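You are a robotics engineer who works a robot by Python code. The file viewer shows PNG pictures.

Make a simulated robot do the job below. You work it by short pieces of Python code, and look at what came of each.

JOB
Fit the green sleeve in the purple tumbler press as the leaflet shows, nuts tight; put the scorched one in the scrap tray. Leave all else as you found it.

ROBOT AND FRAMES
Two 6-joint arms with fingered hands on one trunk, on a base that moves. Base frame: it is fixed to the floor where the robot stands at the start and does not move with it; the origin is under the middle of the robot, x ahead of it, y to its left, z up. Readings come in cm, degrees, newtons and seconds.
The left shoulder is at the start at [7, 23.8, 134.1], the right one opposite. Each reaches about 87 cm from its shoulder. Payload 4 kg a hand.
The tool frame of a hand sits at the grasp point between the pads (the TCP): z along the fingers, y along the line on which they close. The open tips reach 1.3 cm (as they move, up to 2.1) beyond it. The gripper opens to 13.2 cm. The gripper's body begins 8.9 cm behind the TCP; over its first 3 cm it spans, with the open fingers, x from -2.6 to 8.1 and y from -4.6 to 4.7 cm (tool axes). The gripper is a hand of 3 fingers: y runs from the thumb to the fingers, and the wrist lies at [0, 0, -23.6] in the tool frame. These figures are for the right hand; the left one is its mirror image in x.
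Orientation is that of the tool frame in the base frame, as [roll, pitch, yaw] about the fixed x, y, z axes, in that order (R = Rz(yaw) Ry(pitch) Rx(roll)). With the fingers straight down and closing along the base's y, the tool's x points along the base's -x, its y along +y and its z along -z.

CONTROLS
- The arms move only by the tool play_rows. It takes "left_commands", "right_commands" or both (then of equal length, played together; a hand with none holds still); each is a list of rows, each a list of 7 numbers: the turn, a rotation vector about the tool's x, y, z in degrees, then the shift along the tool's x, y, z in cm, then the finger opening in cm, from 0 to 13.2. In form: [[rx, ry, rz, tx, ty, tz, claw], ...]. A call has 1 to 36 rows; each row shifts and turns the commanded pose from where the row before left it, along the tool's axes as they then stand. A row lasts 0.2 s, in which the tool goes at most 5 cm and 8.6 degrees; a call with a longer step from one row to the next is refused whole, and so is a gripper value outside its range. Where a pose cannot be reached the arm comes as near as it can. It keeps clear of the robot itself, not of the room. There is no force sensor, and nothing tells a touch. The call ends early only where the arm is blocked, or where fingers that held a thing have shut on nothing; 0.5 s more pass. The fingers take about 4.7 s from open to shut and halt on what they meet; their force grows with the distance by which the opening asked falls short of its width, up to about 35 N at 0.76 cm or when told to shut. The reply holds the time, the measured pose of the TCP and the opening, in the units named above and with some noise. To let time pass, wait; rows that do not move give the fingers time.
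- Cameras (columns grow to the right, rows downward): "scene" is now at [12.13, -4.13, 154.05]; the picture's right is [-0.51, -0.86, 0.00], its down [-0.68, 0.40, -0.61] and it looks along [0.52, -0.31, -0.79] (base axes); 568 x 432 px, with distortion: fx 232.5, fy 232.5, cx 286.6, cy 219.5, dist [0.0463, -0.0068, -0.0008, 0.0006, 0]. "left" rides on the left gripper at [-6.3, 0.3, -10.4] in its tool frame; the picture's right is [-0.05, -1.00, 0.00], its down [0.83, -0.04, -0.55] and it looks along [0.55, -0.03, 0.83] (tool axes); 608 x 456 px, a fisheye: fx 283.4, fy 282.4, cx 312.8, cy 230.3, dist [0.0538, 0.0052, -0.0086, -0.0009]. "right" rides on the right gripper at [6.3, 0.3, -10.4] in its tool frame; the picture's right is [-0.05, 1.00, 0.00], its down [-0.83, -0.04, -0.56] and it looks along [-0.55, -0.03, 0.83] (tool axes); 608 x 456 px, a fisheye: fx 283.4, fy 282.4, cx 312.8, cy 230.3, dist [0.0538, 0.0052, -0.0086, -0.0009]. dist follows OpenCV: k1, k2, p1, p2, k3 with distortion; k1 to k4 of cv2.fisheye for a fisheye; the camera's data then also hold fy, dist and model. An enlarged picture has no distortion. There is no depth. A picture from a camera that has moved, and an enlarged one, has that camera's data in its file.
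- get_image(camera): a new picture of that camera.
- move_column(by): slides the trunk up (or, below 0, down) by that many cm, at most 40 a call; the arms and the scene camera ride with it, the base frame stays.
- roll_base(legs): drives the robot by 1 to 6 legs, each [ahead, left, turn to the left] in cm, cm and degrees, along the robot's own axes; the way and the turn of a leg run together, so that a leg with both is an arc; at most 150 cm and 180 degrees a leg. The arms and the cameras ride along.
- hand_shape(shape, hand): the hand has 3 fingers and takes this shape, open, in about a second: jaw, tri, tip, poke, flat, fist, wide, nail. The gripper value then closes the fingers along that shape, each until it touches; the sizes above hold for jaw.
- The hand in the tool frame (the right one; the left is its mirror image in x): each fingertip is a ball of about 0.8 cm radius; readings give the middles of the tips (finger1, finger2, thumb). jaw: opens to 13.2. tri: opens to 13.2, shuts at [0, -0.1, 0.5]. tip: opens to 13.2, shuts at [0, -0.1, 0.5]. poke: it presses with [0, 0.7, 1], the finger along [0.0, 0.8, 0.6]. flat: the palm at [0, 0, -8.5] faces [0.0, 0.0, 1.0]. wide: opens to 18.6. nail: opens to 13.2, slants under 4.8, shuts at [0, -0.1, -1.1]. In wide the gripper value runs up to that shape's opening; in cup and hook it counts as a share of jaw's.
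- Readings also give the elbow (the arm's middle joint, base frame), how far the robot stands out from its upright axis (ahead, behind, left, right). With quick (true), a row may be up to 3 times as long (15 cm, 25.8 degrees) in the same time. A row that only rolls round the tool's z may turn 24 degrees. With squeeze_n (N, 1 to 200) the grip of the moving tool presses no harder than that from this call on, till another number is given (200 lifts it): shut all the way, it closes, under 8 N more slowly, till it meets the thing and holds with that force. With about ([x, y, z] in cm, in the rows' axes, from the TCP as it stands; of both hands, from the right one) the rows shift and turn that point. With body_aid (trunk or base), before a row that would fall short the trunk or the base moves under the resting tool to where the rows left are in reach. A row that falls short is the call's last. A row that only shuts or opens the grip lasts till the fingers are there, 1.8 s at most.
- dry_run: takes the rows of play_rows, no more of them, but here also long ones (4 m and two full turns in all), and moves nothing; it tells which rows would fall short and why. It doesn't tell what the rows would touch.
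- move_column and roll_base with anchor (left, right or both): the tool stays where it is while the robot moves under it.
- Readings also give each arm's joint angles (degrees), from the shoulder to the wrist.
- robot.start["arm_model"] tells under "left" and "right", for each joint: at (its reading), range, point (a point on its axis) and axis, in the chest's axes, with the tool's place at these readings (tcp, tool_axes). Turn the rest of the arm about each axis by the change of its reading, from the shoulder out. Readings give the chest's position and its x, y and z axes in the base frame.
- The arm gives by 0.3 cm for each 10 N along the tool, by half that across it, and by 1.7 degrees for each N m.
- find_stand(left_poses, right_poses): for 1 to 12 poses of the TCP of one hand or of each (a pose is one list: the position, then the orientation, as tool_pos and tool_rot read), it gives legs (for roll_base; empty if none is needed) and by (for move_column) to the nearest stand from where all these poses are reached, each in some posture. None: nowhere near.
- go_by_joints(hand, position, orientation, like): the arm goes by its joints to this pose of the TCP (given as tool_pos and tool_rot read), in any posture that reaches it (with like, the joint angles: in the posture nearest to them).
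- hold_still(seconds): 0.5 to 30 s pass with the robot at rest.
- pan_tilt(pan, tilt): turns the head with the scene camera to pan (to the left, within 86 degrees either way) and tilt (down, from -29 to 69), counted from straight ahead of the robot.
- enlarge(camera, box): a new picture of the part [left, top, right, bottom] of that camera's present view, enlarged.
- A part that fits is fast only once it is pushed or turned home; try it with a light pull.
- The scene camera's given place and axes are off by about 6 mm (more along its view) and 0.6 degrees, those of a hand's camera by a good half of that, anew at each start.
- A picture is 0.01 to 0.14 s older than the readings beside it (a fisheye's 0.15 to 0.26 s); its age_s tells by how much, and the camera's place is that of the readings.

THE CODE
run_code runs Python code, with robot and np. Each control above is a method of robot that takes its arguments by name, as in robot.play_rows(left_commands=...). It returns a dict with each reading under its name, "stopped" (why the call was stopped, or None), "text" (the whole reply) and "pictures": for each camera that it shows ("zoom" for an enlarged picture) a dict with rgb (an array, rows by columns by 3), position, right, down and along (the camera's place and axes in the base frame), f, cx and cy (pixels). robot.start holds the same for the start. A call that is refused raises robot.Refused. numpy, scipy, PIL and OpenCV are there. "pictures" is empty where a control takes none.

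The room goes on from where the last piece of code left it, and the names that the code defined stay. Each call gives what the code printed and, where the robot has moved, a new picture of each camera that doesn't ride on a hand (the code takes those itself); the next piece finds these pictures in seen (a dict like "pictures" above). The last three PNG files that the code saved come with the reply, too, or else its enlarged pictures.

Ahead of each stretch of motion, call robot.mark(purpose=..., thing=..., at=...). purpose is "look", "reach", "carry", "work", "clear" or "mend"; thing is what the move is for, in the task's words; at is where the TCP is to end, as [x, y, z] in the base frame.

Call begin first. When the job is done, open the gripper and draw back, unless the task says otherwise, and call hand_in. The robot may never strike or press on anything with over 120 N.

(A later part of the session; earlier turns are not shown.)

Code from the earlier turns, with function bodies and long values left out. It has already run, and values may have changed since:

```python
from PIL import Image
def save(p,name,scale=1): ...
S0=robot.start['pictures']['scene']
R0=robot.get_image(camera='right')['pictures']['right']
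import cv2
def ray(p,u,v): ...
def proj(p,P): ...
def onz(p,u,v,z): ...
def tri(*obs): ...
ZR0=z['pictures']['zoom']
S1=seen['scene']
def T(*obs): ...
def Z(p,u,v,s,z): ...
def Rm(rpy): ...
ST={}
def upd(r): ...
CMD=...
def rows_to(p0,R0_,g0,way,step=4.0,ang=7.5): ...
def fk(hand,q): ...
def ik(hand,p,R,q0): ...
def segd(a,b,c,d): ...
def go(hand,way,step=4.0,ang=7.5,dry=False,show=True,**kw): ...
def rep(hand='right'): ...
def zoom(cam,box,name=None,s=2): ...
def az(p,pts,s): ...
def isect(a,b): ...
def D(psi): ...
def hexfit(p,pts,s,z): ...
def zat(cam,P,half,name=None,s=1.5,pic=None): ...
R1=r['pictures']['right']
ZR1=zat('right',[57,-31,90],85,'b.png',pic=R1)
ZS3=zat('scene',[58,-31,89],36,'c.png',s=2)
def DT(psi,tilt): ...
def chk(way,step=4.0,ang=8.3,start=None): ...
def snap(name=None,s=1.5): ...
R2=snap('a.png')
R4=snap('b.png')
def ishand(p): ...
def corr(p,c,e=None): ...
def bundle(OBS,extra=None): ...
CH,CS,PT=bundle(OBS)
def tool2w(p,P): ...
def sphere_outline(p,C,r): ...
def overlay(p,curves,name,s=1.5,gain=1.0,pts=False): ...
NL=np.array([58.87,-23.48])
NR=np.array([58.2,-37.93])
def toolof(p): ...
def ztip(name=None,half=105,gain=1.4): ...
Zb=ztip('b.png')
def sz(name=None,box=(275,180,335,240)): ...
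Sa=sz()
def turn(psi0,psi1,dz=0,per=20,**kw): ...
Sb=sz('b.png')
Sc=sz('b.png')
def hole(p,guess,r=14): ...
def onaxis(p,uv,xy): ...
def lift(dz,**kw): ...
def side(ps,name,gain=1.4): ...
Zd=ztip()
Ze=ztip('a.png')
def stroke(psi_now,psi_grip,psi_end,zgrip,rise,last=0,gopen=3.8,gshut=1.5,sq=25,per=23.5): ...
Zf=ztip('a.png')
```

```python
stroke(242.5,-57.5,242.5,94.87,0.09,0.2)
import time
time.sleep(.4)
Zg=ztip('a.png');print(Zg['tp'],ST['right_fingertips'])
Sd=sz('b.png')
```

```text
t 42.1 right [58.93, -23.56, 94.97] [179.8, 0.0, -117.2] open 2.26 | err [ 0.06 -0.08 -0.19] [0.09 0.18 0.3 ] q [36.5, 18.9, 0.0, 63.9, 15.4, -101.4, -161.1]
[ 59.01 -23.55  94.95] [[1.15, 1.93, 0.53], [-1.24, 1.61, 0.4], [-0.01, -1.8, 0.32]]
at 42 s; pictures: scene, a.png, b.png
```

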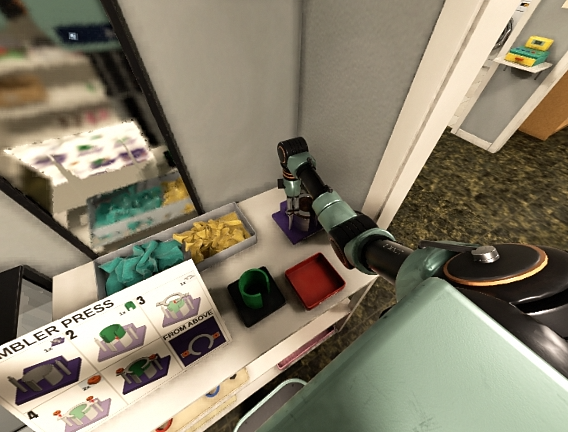

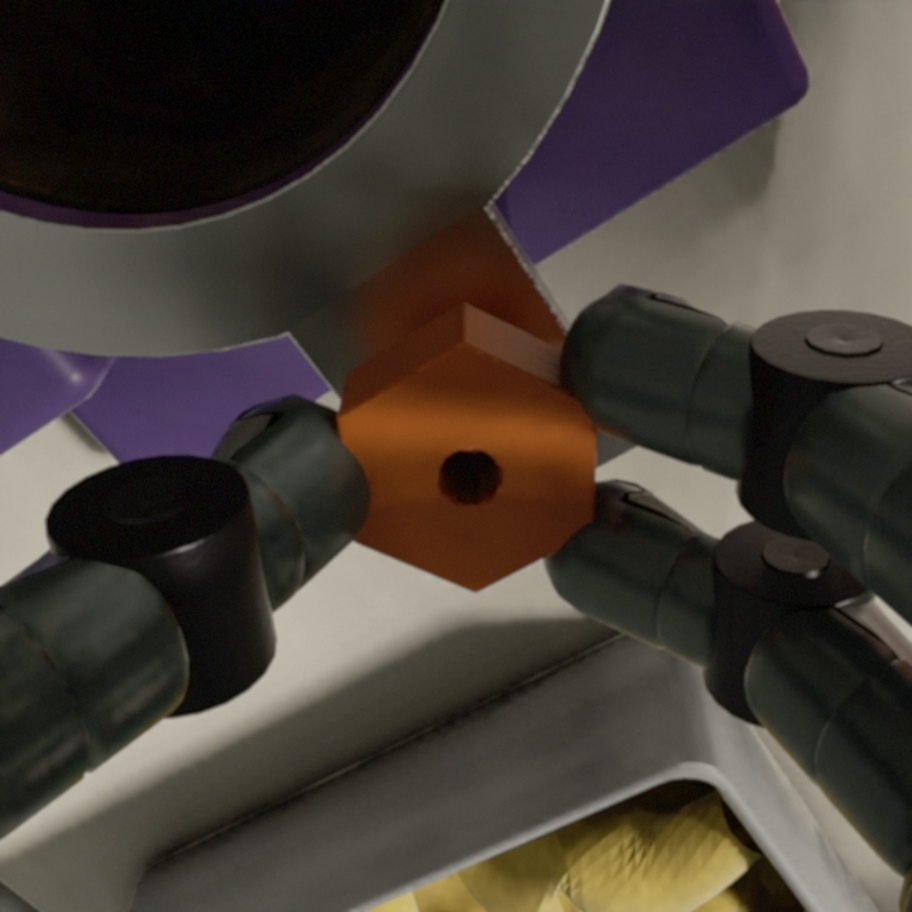

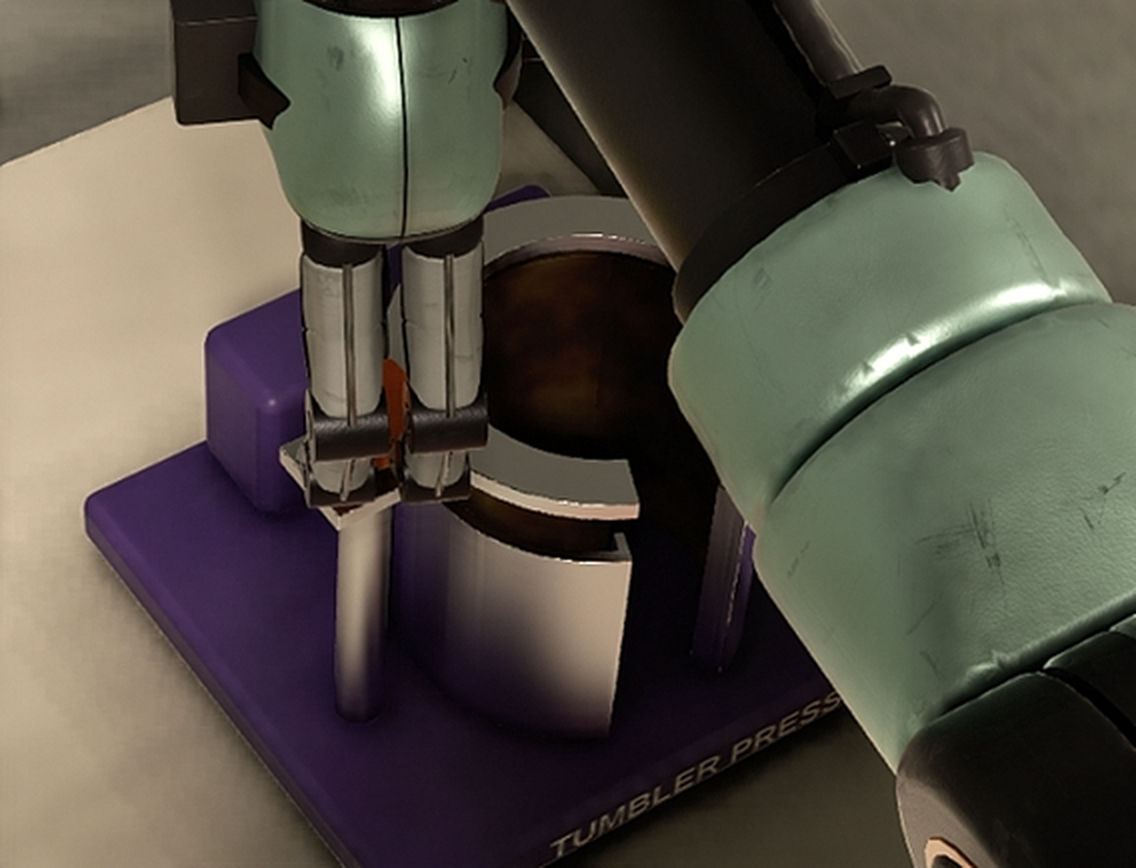

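```python
def settle(s=0.5):
    upd(robot.hold_still(seconds=s));rep()
settle()
Zh=ztip('a.png');print(Zh['tp'],ST['right_fingertips'])
Se=sz('b.png')
```

```text
t 42.6 right [58.92, -23.56, 94.97] [179.9, 0.0, -117.2] open 2.26 | err [ 0.05 -0.08 -0.19] [0.05 0.09 0.3 ] q [36.5, 18.9, 0.0, 64.0, 15.5, -101.4, -161.1]
[ 59.01 -23.55  94.95] [[1.15, 1.93, 0.53], [-1.24, 1.61, 0.4], [-0.01, -1.8, 0.32]]
at 43 s; pictures: scene, a.png, b.png
```

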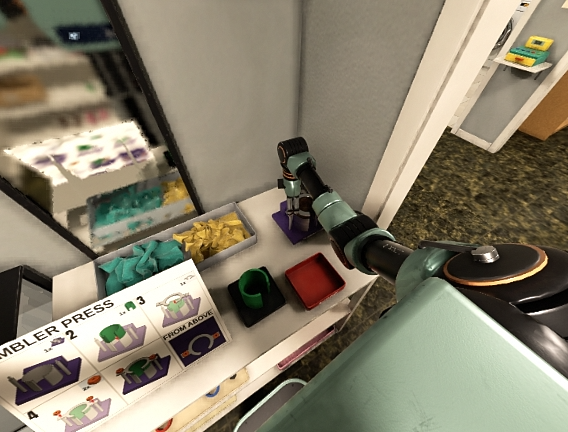

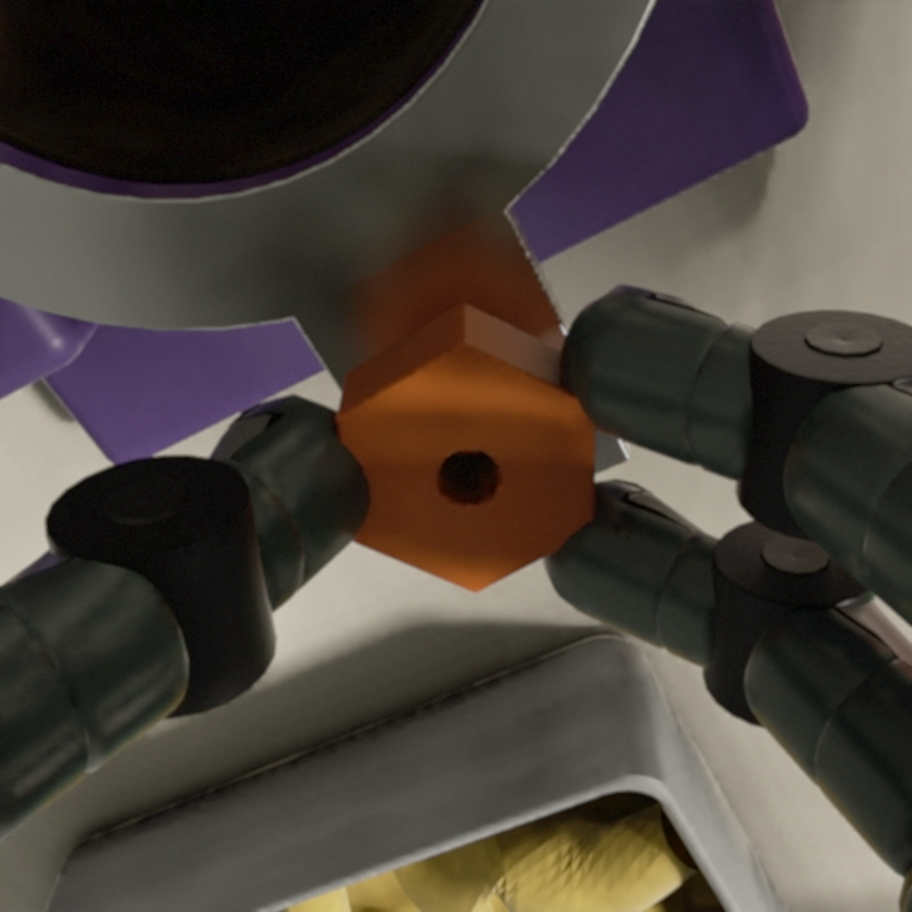

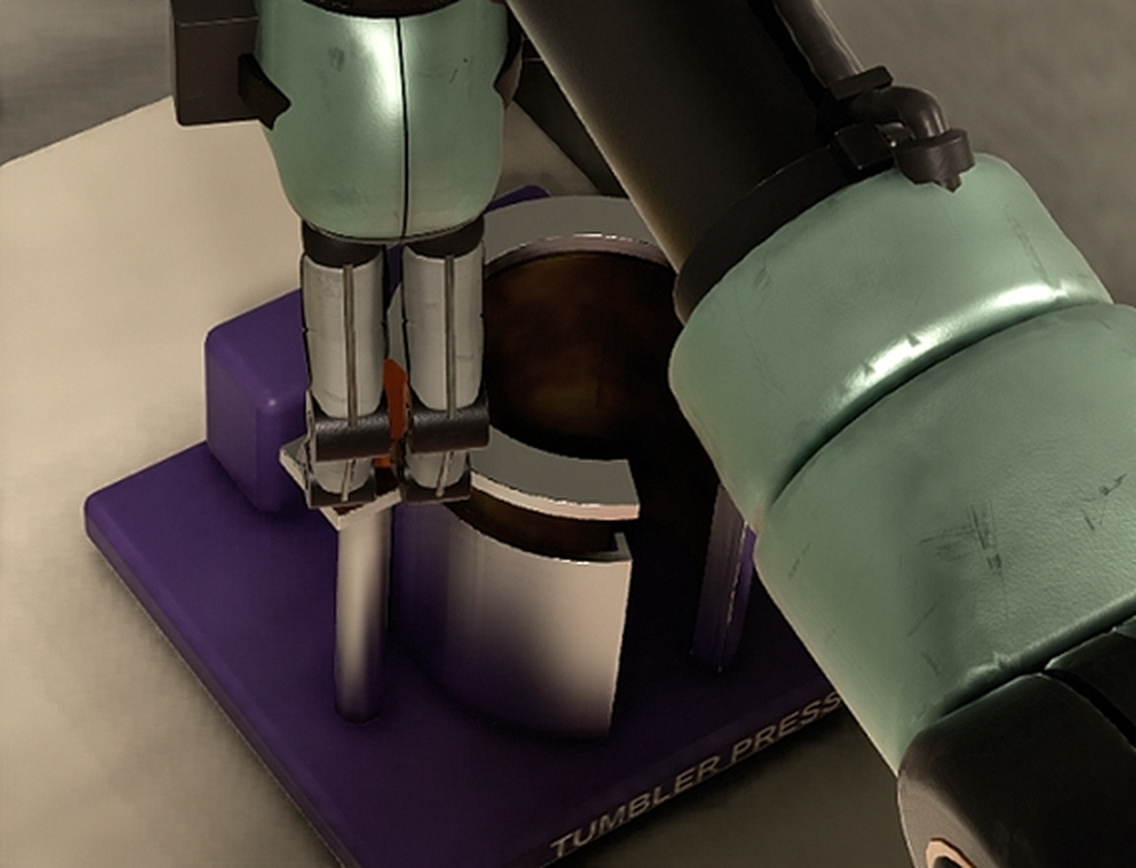

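```python
r=upd(robot.play_rows(right_commands=[[0,0,0,0,0,-0.2,1.5],[0,0,0,0,0,0,1.5],[0,0,0,0,0,0,1.5]]));CMD['right'][0][2]+=0.2;rep()
Zi=ztip('a.png');print(Zi['tp'],ST['right_fingertips'])
```

```text
t 43.3 right [58.93, -23.57, 94.98] [179.8, -0.1, -117.2] open 2.24 | err [ 0.06 -0.09 -0.38] [0.   0.22 0.3 ] q [36.6, 18.9, 0.0, 63.8, 15.4, -101.5, -161.1]
[ 59.02 -23.56  94.96] [[1.15, 1.93, 0.53], [-1.24, 1.61, 0.4], [-0.01, -1.8, 0.32]]
at 43 s; pictures: scene, a.png
```

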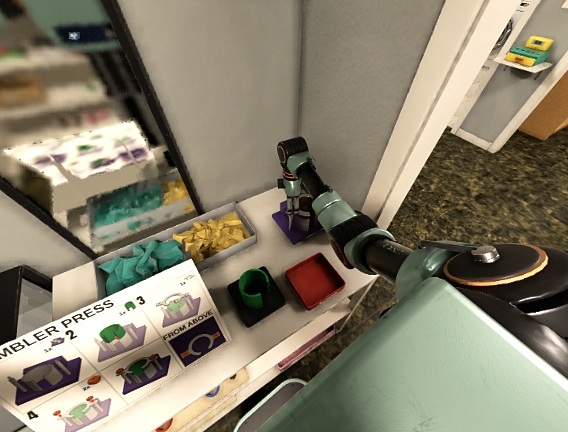

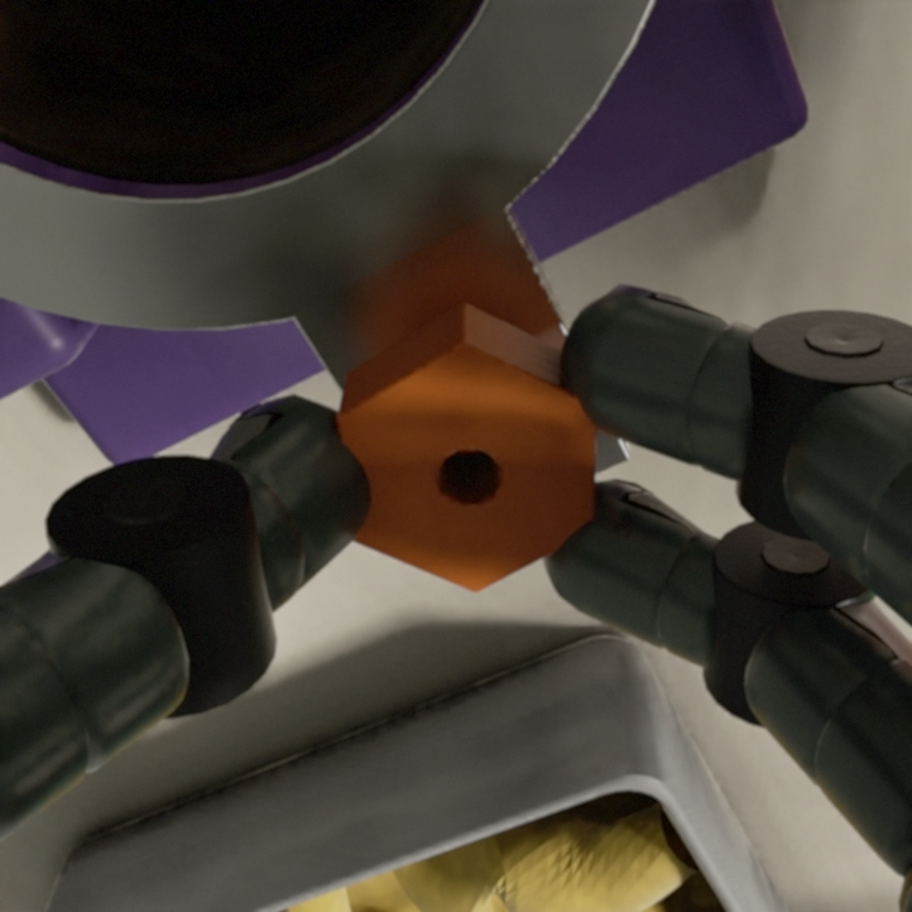

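```python
def zerr(): return ST['right_tool_pos'][2]-CMD['right'][0][2]
zg=94.92;totL=905
for k in range(3):
    stroke(242.5,-57.5,242.5,zg,0.08,0.28);totL+=300;zg+=0.08
    if zerr()>-0.15: break
print(totL,zerr())
Zj=ztip('a.png');print(Zj['tp'],ST['right_fingertips'])
```

```text
t 51.4 right [58.89, -23.57, 95.02] [179.8, 0.0, -117.6] open 2.23 | err [ 0.02 -0.09 -0.26] [ 0.09  0.18 -0.1 ] q [36.6, 18.9, 0.0, 63.8, 15.5, -101.5, -160.8]
t 59.1 right [58.94, -23.45, 95.51] [179.9, 0.0, -117.1] open 2.37 | err [0.07 0.03 0.15] [0.05 0.09 0.4 ] q [36.7, 19.0, 0.0, 64.3, 15.6, -101.9, -161.1]
1505 0.15000000000000568
[ 58.92 -23.49  95.46] [[1.22, 1.79, 0.6], [-1.24, 1.61, 0.4], [-0.01, -1.8, 0.32]]
at 59 s; pictures: scene, a.png
```

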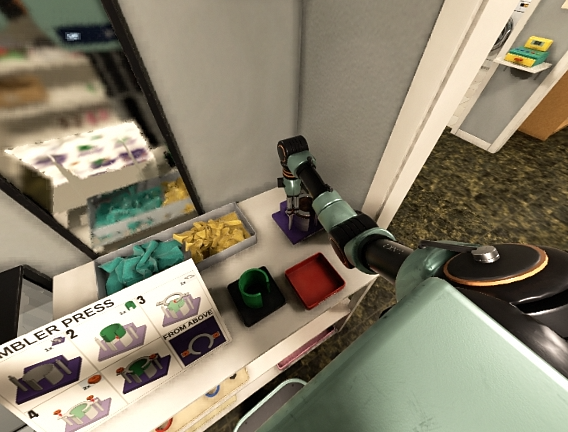

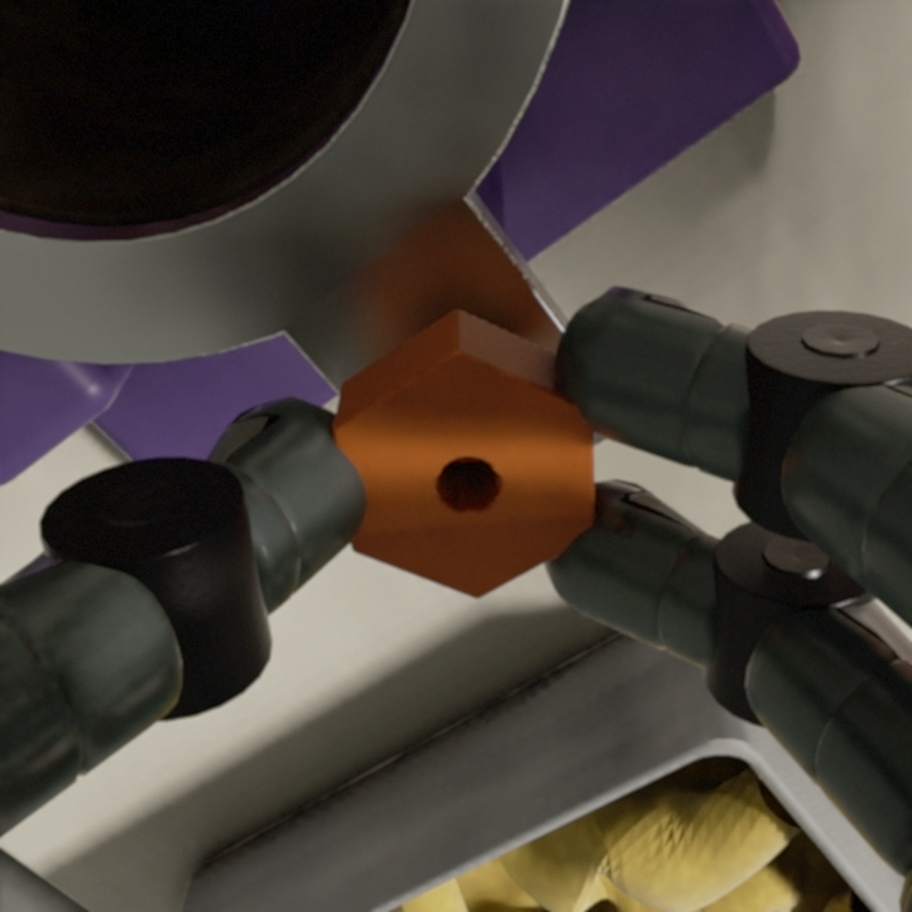

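```python
cS=lambda p:corr(p,CS); cH=lambda p:corr(p,CH)
print('wall corner',isect(az(cH(ZR0),[(50,640),(20,890)],1.5),az(cS(ZS3),[(416,5),(417,40)],2)))
print('wall corner',isect(az(cH(ZR0),[(50,640),(20,890)],1.5),az(cH(ZR1),[(380,635),(290,860)],1.5)))
print('casing end',isect(az(cH(R0),[(345,410),(295,575)],1.5),az(cS(S0),[(828,0),(737,285)],2)))
def inplane_tool(p,u,v,s,tp,R,x):
    o,d=ray(p,(u+.5)/s-.5,(v+.5)/s-.5);o=R.inv().apply(o-tp);d=R.inv().apply(d);return o+d*(x-o[0])/d[0]
tp=np.array([*NL,94.75]);R=D(-2.5)
print('thumb mid',inplane_tool(cS(Sb),222,385,2,tp,R,-1.1),'distal',inplane_tool(cS(Sb),289,431,2,tp,R,-1.0))
print('finger mid',inplane_tool(cS(Sb),570,265,2,tp,R,-2.2),'distal',inplane_tool(cS(Sb),522,372,2,tp,R,-2.1))
tp,R=toolof(R4)
print('open4.4 thumb mid',inplane_tool(cH(R4),196,410,1.5,tp,R,1.1),inplane_tool(cH(R4),160,425,1.5,tp,R,1.1),'finger',inplane_tool(cH(R4),741,347,1.5,tp,R,2.2),inplane_tool(cH(R4),782,360,1.5,tp,R,2.2))
tp,R=toolof(R2)
print('open7.9 thumb mid',inplane_tool(cH(R2),129,440,1.5,tp,R,1.1),'finger',inplane_tool(cH(R2),815,370,1.5,tp,R,2.2))
print('red tray',[Z(cH(R1),u,v,1.5,83) for u,v in [(388,110),(611,117),(587,299),(396,295)]])
print('black tray',[Z(cH(R1),u,v,1.5,81) for u,v in [(611,350),(632,192),(780,207)]])
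print('bin',T((cH(R1),568,460,1.5),(cS(S1),801,494,2)),Z(cH(R1),568,423,1.5,80))
```

```text
wall corner (array([ 87.6 , -46.85]), array([-10.89, -10.86]), array([-37.88, -37.94]))
wall corner (array([ 89.05, -47.13]), array([-10.89, -10.86]), array([-24.07, -24.63]))
casing end (array([ 42.58, -42.81]), array([-26.44, -26.33]), array([-52.31, -52.86]))
thumb mid [-1.1  -4.97 -4.75] distal [-1.   -3.   -1.87]
finger mid [-2.2   4.34 -4.74] distal [-2.1   3.22 -1.45]
open4.4 thumb mid [ 1.1  -5.52 -4.81] [ 1.1  -6.21 -5.31] finger [ 2.2   5.29 -4.74] [ 2.2   5.96 -5.21]
open7.9 thumb mid [ 1.1  -6.79 -5.8 ] finger [ 2.2   6.53 -5.58]
red tray [array([ 28.18, -25.17,  83.  ]), array([29.08, -9.  , 83.  ]), array([44.31, -9.84, 83.  ]), array([ 43.26, -26.27,  83.  ])]
black tray [array([51.2 , -6.14, 81.  ]), array([35.29, -6.12, 81.  ]), array([35.76,  9.38, 81.  ])]
bin (array([ 62.74, -10.11,  84.93]), [0.1, 0.1]) [62.02 -9.38 80.  ]
at 59 s; pictures: none, as the robot has not moved
```

```python
PL=np.array([44.5,-31.5])
way=[([*NL,96.4],None,None,.6),([*NL,97.6],None,None,1.2),([50,-27,96],D(190)),([*PL,88],D(120)),([*PL,83.2],D(87.5)),([*PL,82.1],None,None,.6),([*PL,81.65],None,None,.25),([*PL,81.65],None)]
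chk(way);go('right',way,dry=True,ang=8.3)
robot.mark(purpose='carry',thing='left nut',at=[*PL,81.7])
go('right',way,ang=8.3)
Zk=ztip('a.png');print(Zk['tp'],ST['right_fingertips'])
Sf=zat('scene',[*PL,90],40,'b.png',s=2)
```

```text
28 rows; min [   7.   19.    0.   63.   15. -107. -161.] max [ 38.  38.   0.  86.  37. -83.  -6.] err 0.0
28 rows: every row is in reach
right fingertips at the last pose, as now bent (base frame): [[46.3, -30.4, 81.3], [46.1, -32.8, 81.4], [42.7, -31.4, 81.5]]
t 64.9 right [44.44, -31.58, 81.78] [180.0, 0.2, 87.4] open 2.37 | err [-0.06 -0.08  0.13] [-0.2   0.01 -0.1 ] q [8.0, 32.4, 0.0, 72.8, 32.2, -83.3, -6.5]
[ 44.45 -31.46  81.81] [[1.22, 1.79, 0.6], [-1.24, 1.61, 0.4], [-0.01, -1.8, 0.32]]
at 65 s; pictures: scene, a.png, b.png
```

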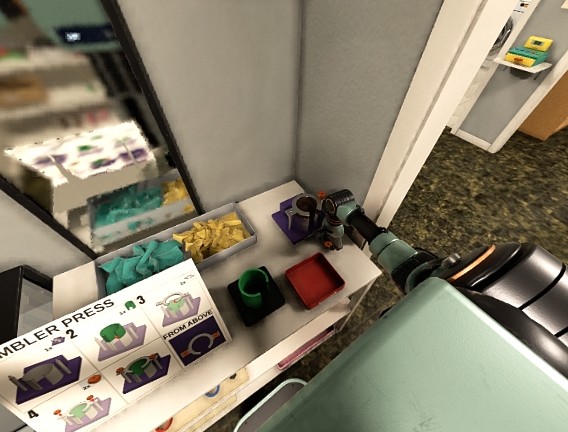

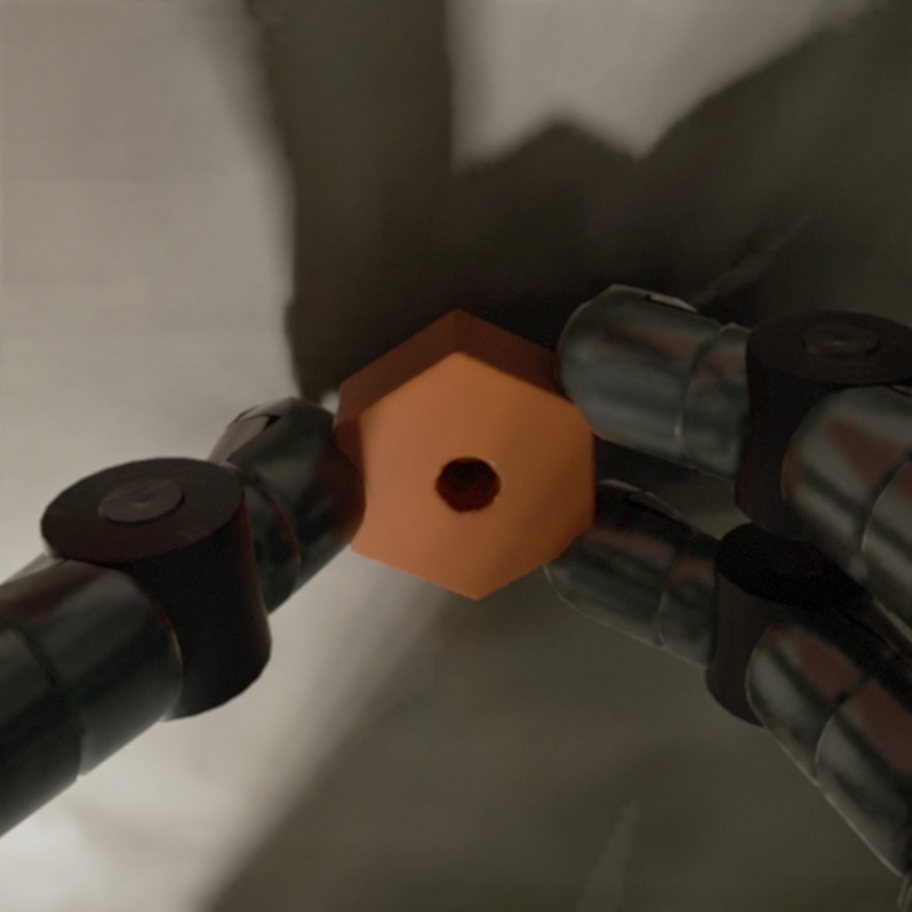

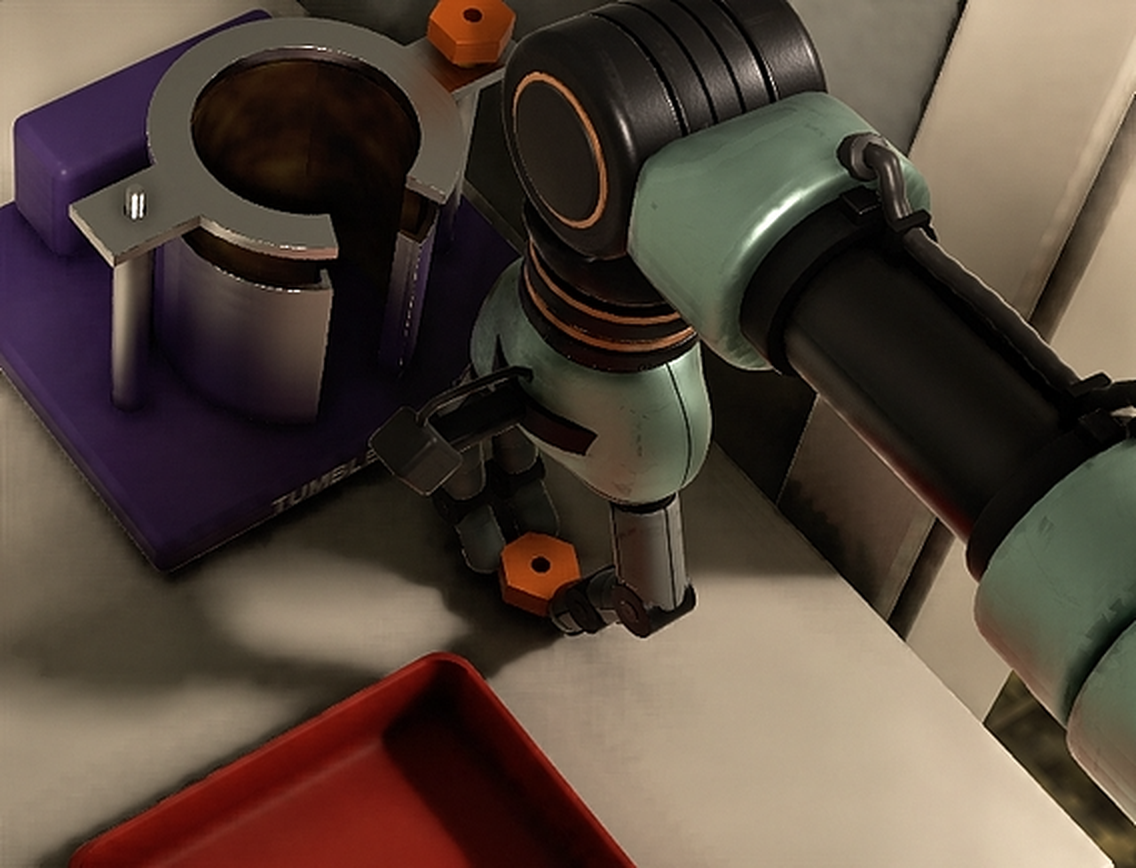

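```python
robot.mark(purpose='clear',thing='left nut',at=[*PL,86])
go('right',[([*PL,81.65],None,3.7)])
Zl=ztip('a.png')
robot.mark(purpose='reach',thing='right nut',at=[*NR,94.75])
way=[([*PL,84],None,None,2.4),([45,-31.7,92],D(65)),([50,-33.5,97.5],D(25)),([57.5,-36.8,98],D(-20)),([*NR,97.2],D(-32.5)),([*NR,97.2],None)]
chk(way)
go('right',way,ang=8.3)
R5=snap('b.png');Zm=ztip('c.png')
```

```text
t 66.0 right [44.43, -31.57, 81.79] [180.0, 0.2, 87.4] open 3.65 | err [-0.07 -0.07  0.14] [-0.2   0.01 -0.1 ] q [8.0, 32.4, 0.0, 72.8, 32.2, -83.3, -6.6]
18 rows; min [   8.   31.    0.   40.   20. -103.   -5.] max [ 49.  41.   0.  87.  41. -86.  99.] err 0.0
t 69.9 right [58.18, -38.06, 97.16] [-179.8, 0.3, -32.5] open 3.64 | err [-0.02 -0.13 -0.04] [ 0.33  0.15 -0.  ] q [47.9, 31.7, 0.0, 41.2, 21.0, -93.4, 99.2]
at 70 s; pictures: scene, a.png, b.png, c.png
```

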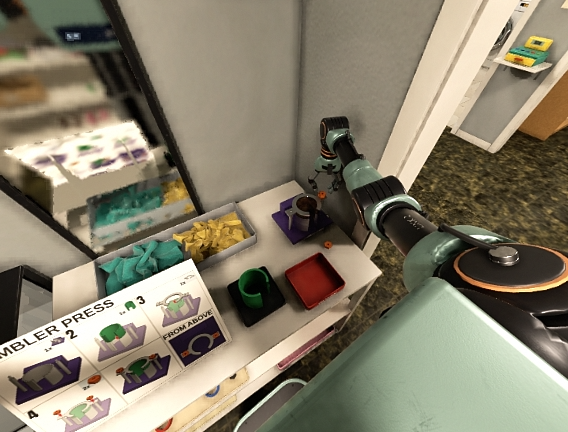

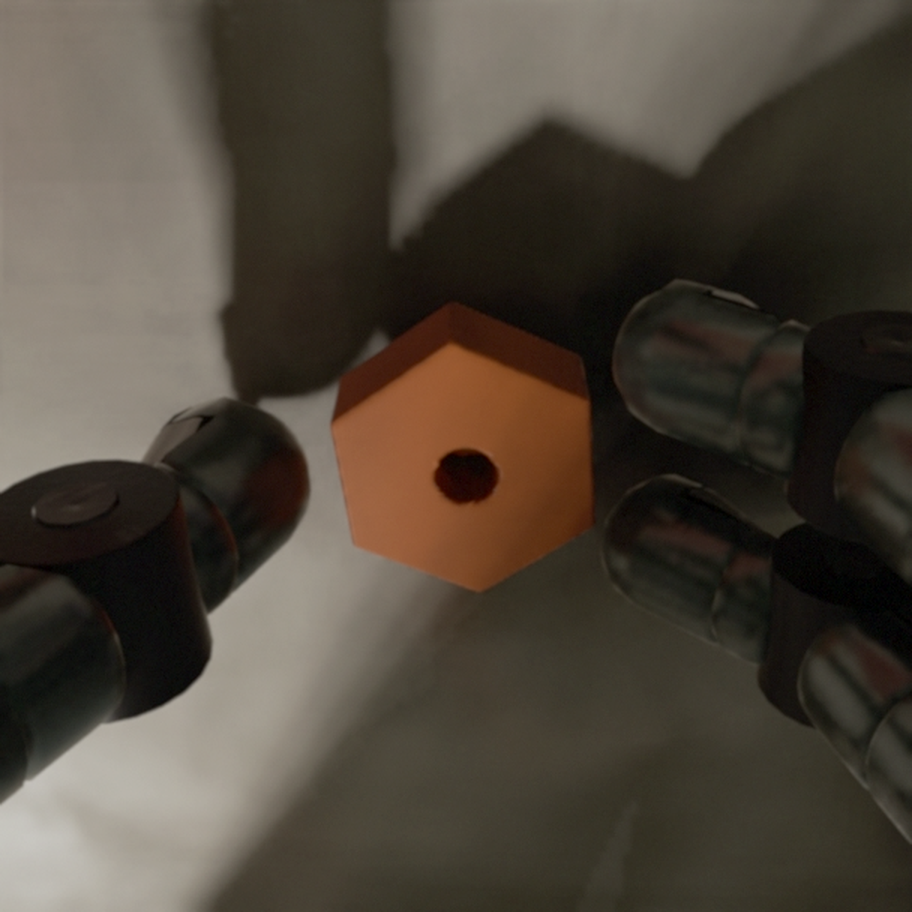

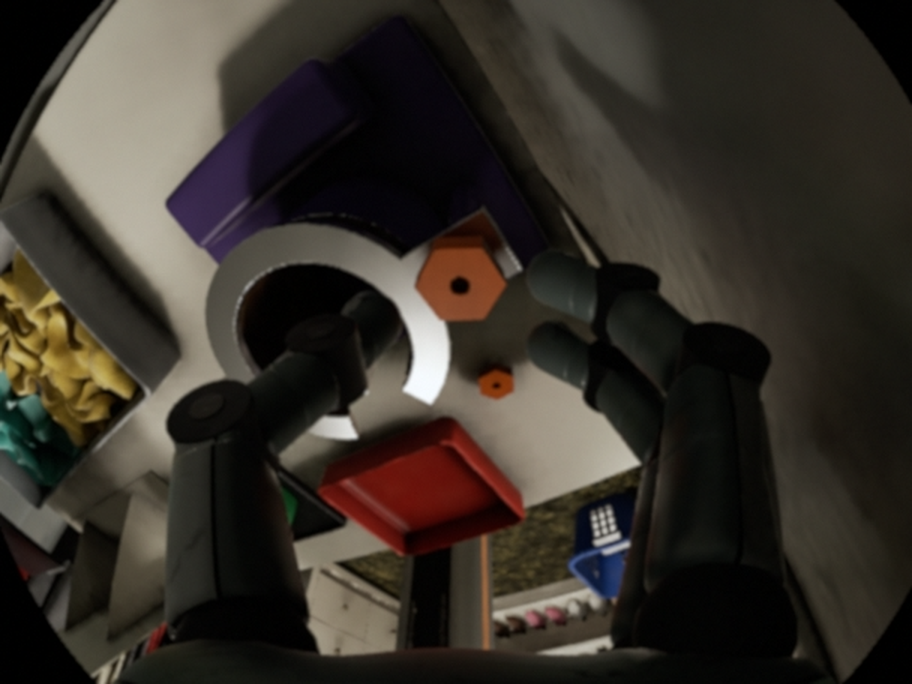

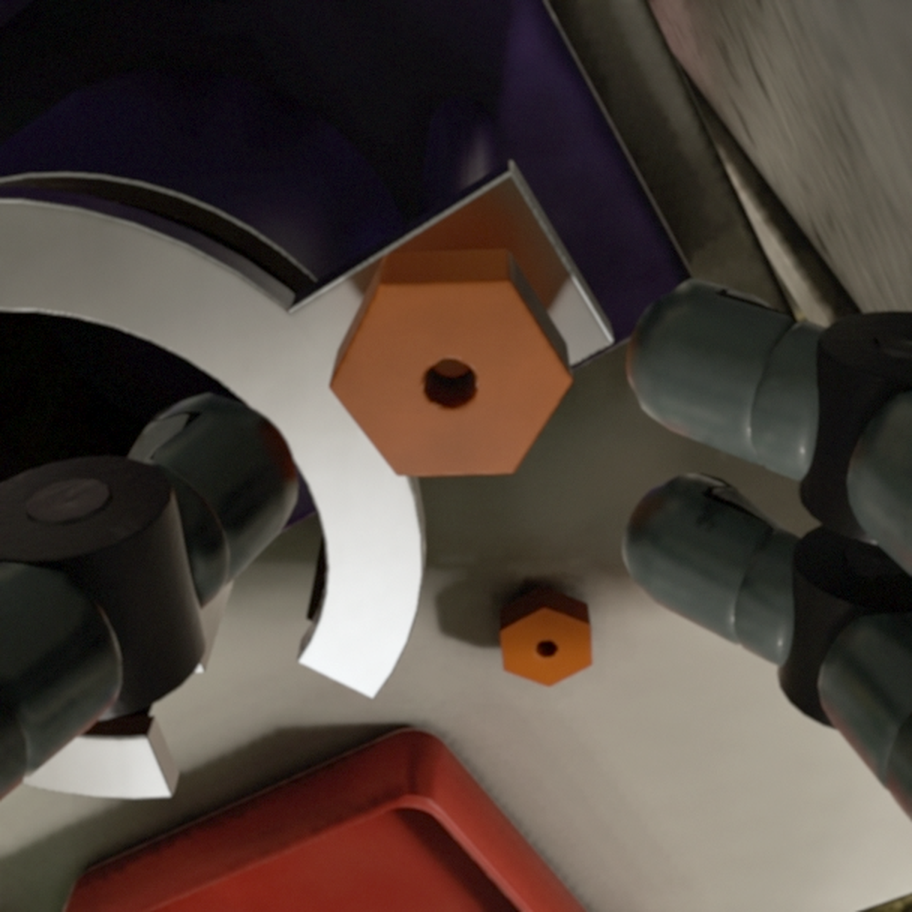

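```python
print(Z(cH(Zm),450,383,1.5,94.85),Z(cH(Zm),546,648,1.5,81.65),Z(cH(Zl),466,476,1.5,81.65),T((cH(Zm),546,648,1.5),(cH(Zl),466,476,1.5)))
X=Z(cH(Zm),450,383,1.5,94.85)
assert np.linalg.norm(X[:2]-NR)<0.25
NRc=(X[:2]+NR)/2+[0.03,0.08];print(NRc)
go('right',[([*NRc,95.6],None),([*NRc,94.72],None),([*NRc,94.72],None),([*NRc,94.72],None,1.5)],squeeze_n=25)
Zn=ztip('a.png');print(Zn['tp'],ST['right_fingertips'])
zat('scene',[*NR,98],30,'b.png',s=2);
```

```text
[ 58.45 -37.99  94.85] [ 44.7  -31.28  81.65] [ 44.52 -31.41  81.65] (array([ 44.61, -31.32,  81.66]), [0.1, 0.1])
Traceback (most recent call last):
  File "code35", line 4, in <module>
    assert np.linalg.norm(X[:2]-NR)<0.25
           ^^^^^^^^^^^^^^^^^^^^^^^^^^^^^
AssertionError
at 70 s; pictures: none, as the robot has not moved
```

```python
NRc=np.array([58.3,-37.88])
go('right',[([*NRc,95.6],None),([*NRc,94.72],None),([*NRc,94.72],None),([*NRc,94.72],None,1.5)],squeeze_n=25)
Zn=ztip('a.png');print(Zn['tp'],ST['right_fingertips'])
zat('scene',[*NR,98],30,'b.png',s=2);
```

```text
t 71.9 right [58.47, -37.88, 94.8] [-179.8, 0.2, -32.4] open 2.23 | err [0.17 0.   0.08] [0.28 0.06 0.1 ] q [48.9, 30.5, 0.0, 35.5, 19.8, -88.7, 98.0]
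[ 58.58 -37.89  94.75] [[1.24, 1.63, 0.42], [-1.12, 1.82, 0.41], [0.0, -1.88, 0.31]]
at 72 s; pictures: scene, a.png, b.png
```

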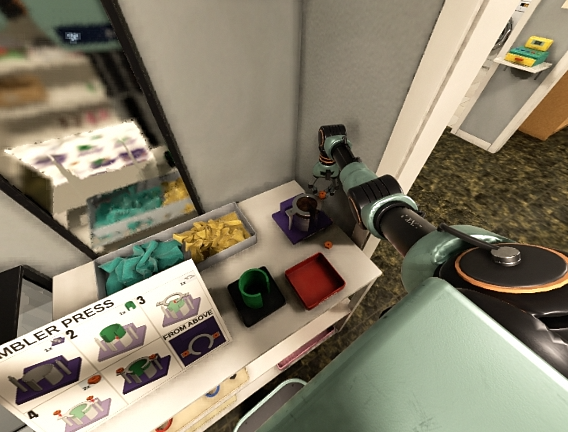

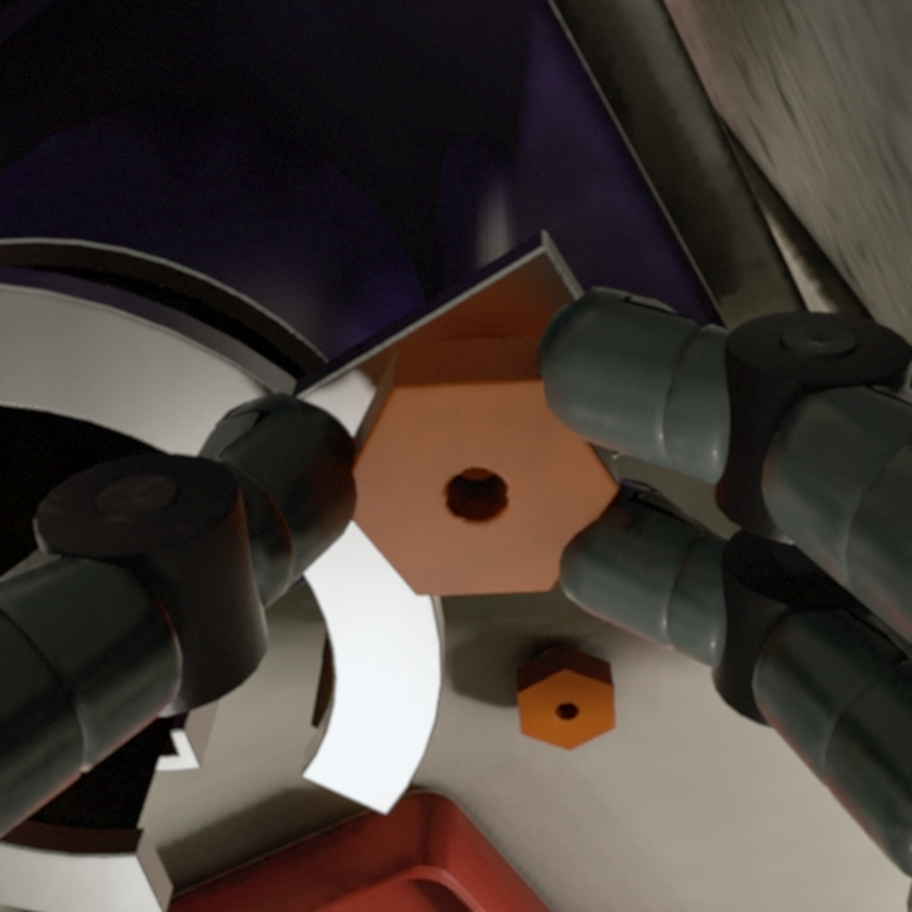

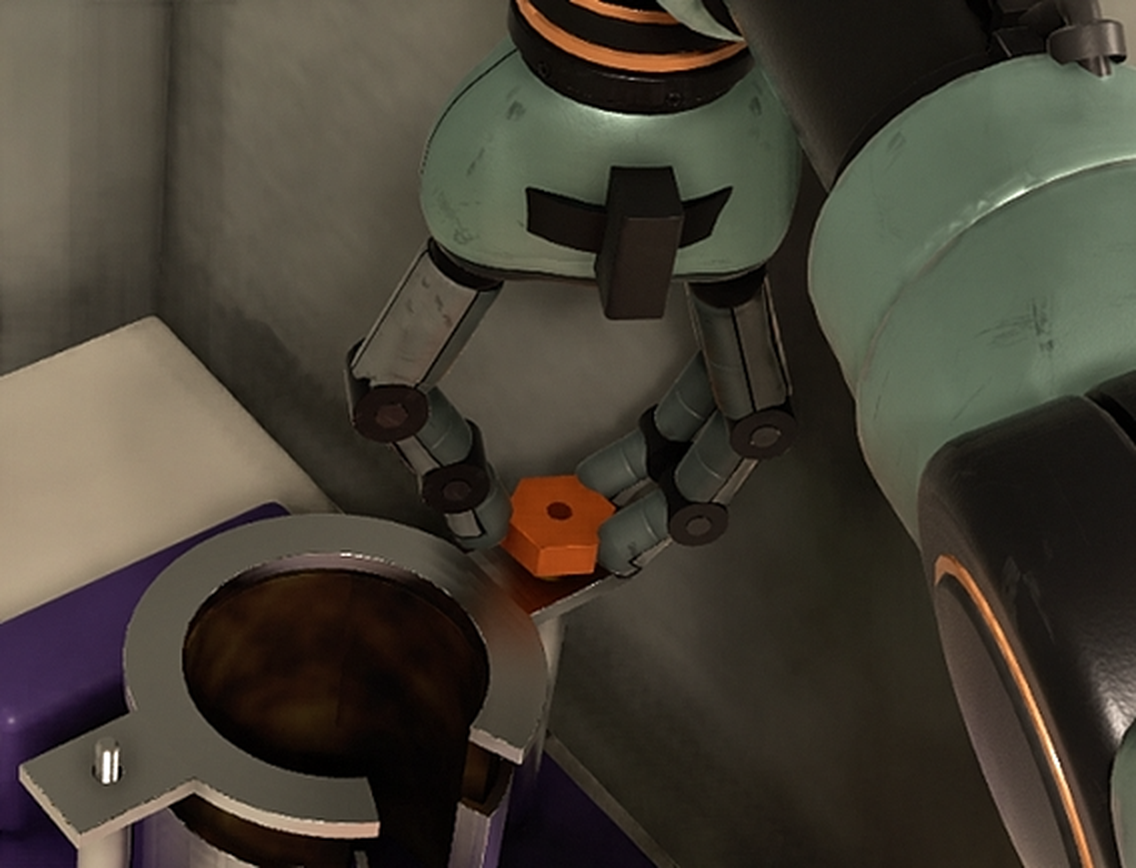

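```python
def intool(p,u,v,zt=-0.05,s=1.5):
    tp,R=toolof(p);o,d=ray(cH(p),(u+.5)/s-.5,(v+.5)/s-.5);o=R.inv().apply(o-tp);d=R.inv().apply(d);return o+d*(zt-o[2])/d[2]
print(intool(Zb,463,490),intool(Zn,477,493),intool(Zk,468,485))
ab=intool(Zn,477,493);ab[2]=0
robot.mark(purpose='work',thing='right nut',at=[*NRc,94.8])
rows=[[0,0,-10,0,0,0,1.5]]*3+[[0,0,-20,0,0,-0.005,1.5]]*9
try:
    r=upd(robot.play_rows(right_commands=rows,about=[float(x) for x in ab]))
    p,R,g=CMD['right'];AX=p+R.apply(ab);CMD['right']=[AX-D(177.5).apply(ab)+[0,0,.045],D(177.5),g];print(AX,r['stopped']);rep()
except robot.Refused as e: print(e)
Zo=ztip('a.png');print(Zo['tp'],ST['right_fingertips'])
zat('scene',[*NR,98],30,'b.png',s=2);
```

```text
[ 0.01  0.03 -0.05] [-0.04  0.18 -0.05] [ 0.07  0.09 -0.05]
[ 58.17 -38.01  94.72] None
t 74.8 right [57.92, -38.2, 94.83] [179.7, -0.3, 177.6] open 2.19 | err [-0.2  -0.01  0.06] [0.31 0.29 0.1 ] q [48.7, 30.9, 0.0, 35.6, 20.2, -88.9, -112.3]
[ 58.09 -38.12  94.66] [[1.24, 1.63, 0.42], [-1.12, 1.82, 0.41], [0.05, -1.73, 0.31]]
at 75 s; pictures: scene, a.png, b.png
```

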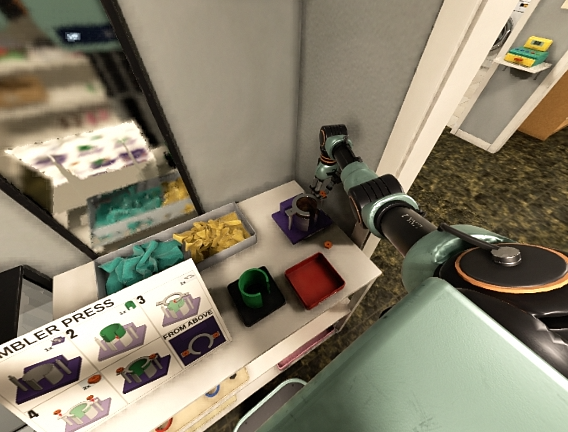

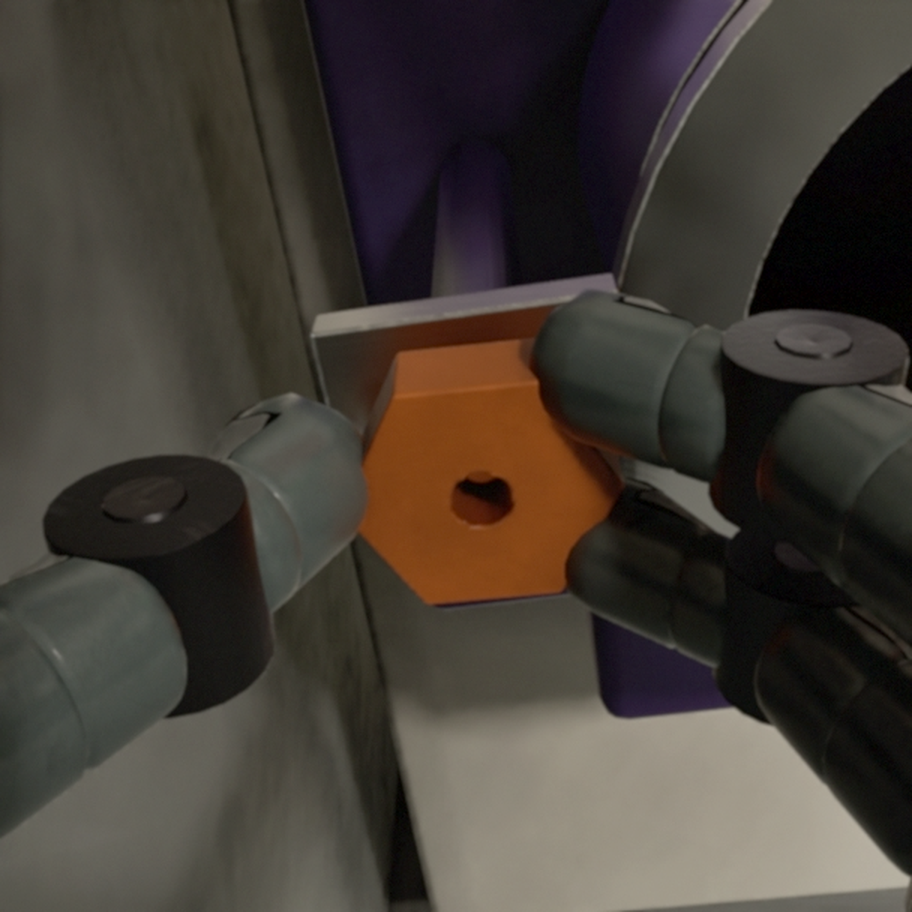

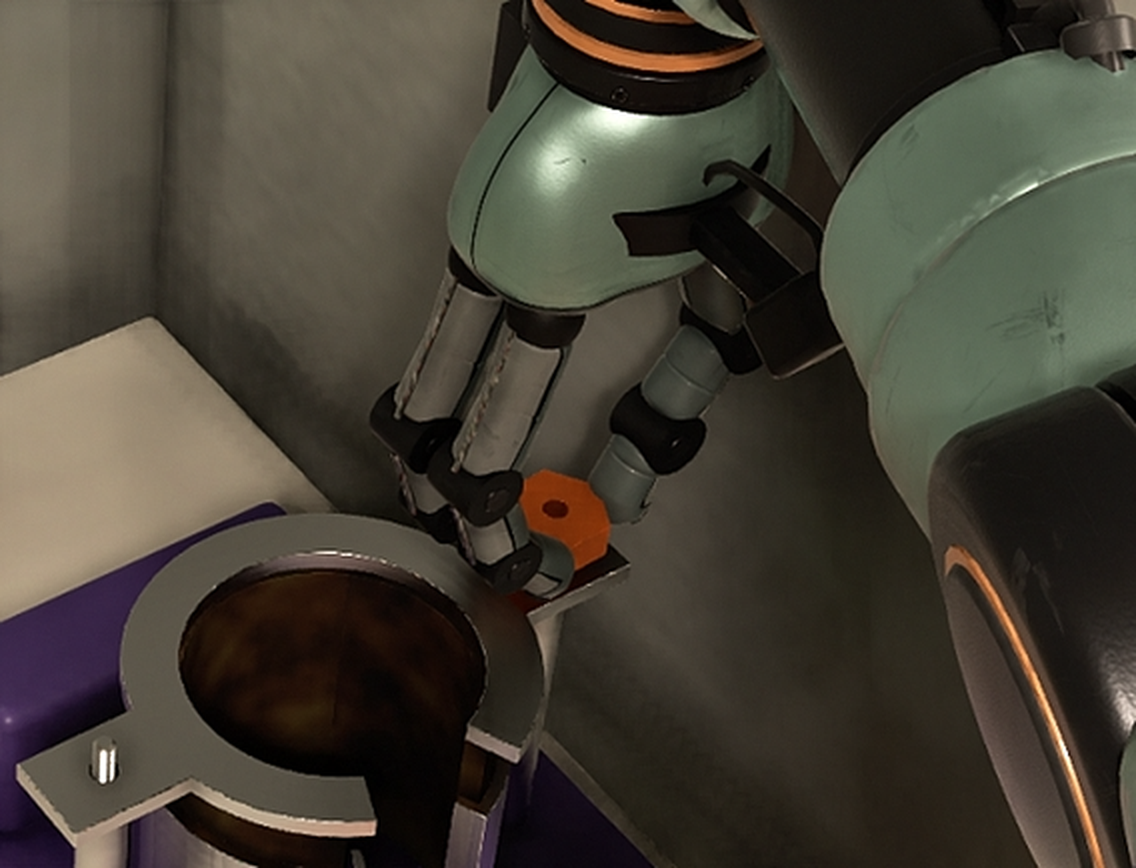

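```python
def stroke(psi_now,psi_grip,psi_end,zgrip,rise,last=0,gopen=3.8,gshut=1.5,sq=25,per=23.5,xy=None):
    p=CMD['right'][0].copy()
    rows=[[0,0,0,0,0,0,gopen]]
    n=int(np.ceil(abs(psi_grip-psi_now)/23.9));rows+=[[0,0,-(psi_grip-psi_now)/n,0,0,-(zgrip-p[2])/n,gopen] for _ in range(n)]
    if xy is not None:
        d=D(psi_now).inv().apply([xy[0]-p[0],xy[1]-p[1],0]);rows.insert(1,[0,0,0,d[0],d[1],0,gopen]);p[:2]=xy
    rows+=[[0,0,0,0,0,0,gopen],[0,0,0,0,0,0,gshut]]
    n=int(np.ceil(abs(psi_end-psi_grip)/per));rr=[[0,0,-(psi_end-psi_grip)/n,0,0,-rise/n,gshut] for _ in range(n)]
    for r_ in rr[-3:]: r_[5]-=last/3
    rows+=rr
    r=upd(robot.play_rows(right_commands=[[float(x) for x in r_] for r_ in rows],squeeze_n=sq))
    if r['stopped']: print('STOPPED',r['text'])
    p[2]=zgrip+rise+last;CMD['right']=[p,D(psi_end),gshut];rep()
NRc=np.array([58.26,-37.93]);totR=210
stroke(177.5,-33,207,94.78,0.06,0,gopen=3.7,xy=NRc);totR+=240
Zp=ztip('a.png');print(Zp['tp'],ST['right_fingertips']);snap('b.png');
```

```text
t 81.9 right [58.21, -38.01, 94.9] [179.6, -0.3, -152.9] open 2.23 | err [-0.05 -0.08  0.06] [0.22 0.45 0.1 ] q [49.3, 30.6, 0.0, 34.9, 19.5, -88.9, -141.8]
[ 58.3  -37.94  94.95] [[1.2, 1.7, 0.45], [-1.23, 1.79, 0.49], [-0.04, -1.89, 0.32]]
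at 82 s; pictures: scene, a.png, b.png
```

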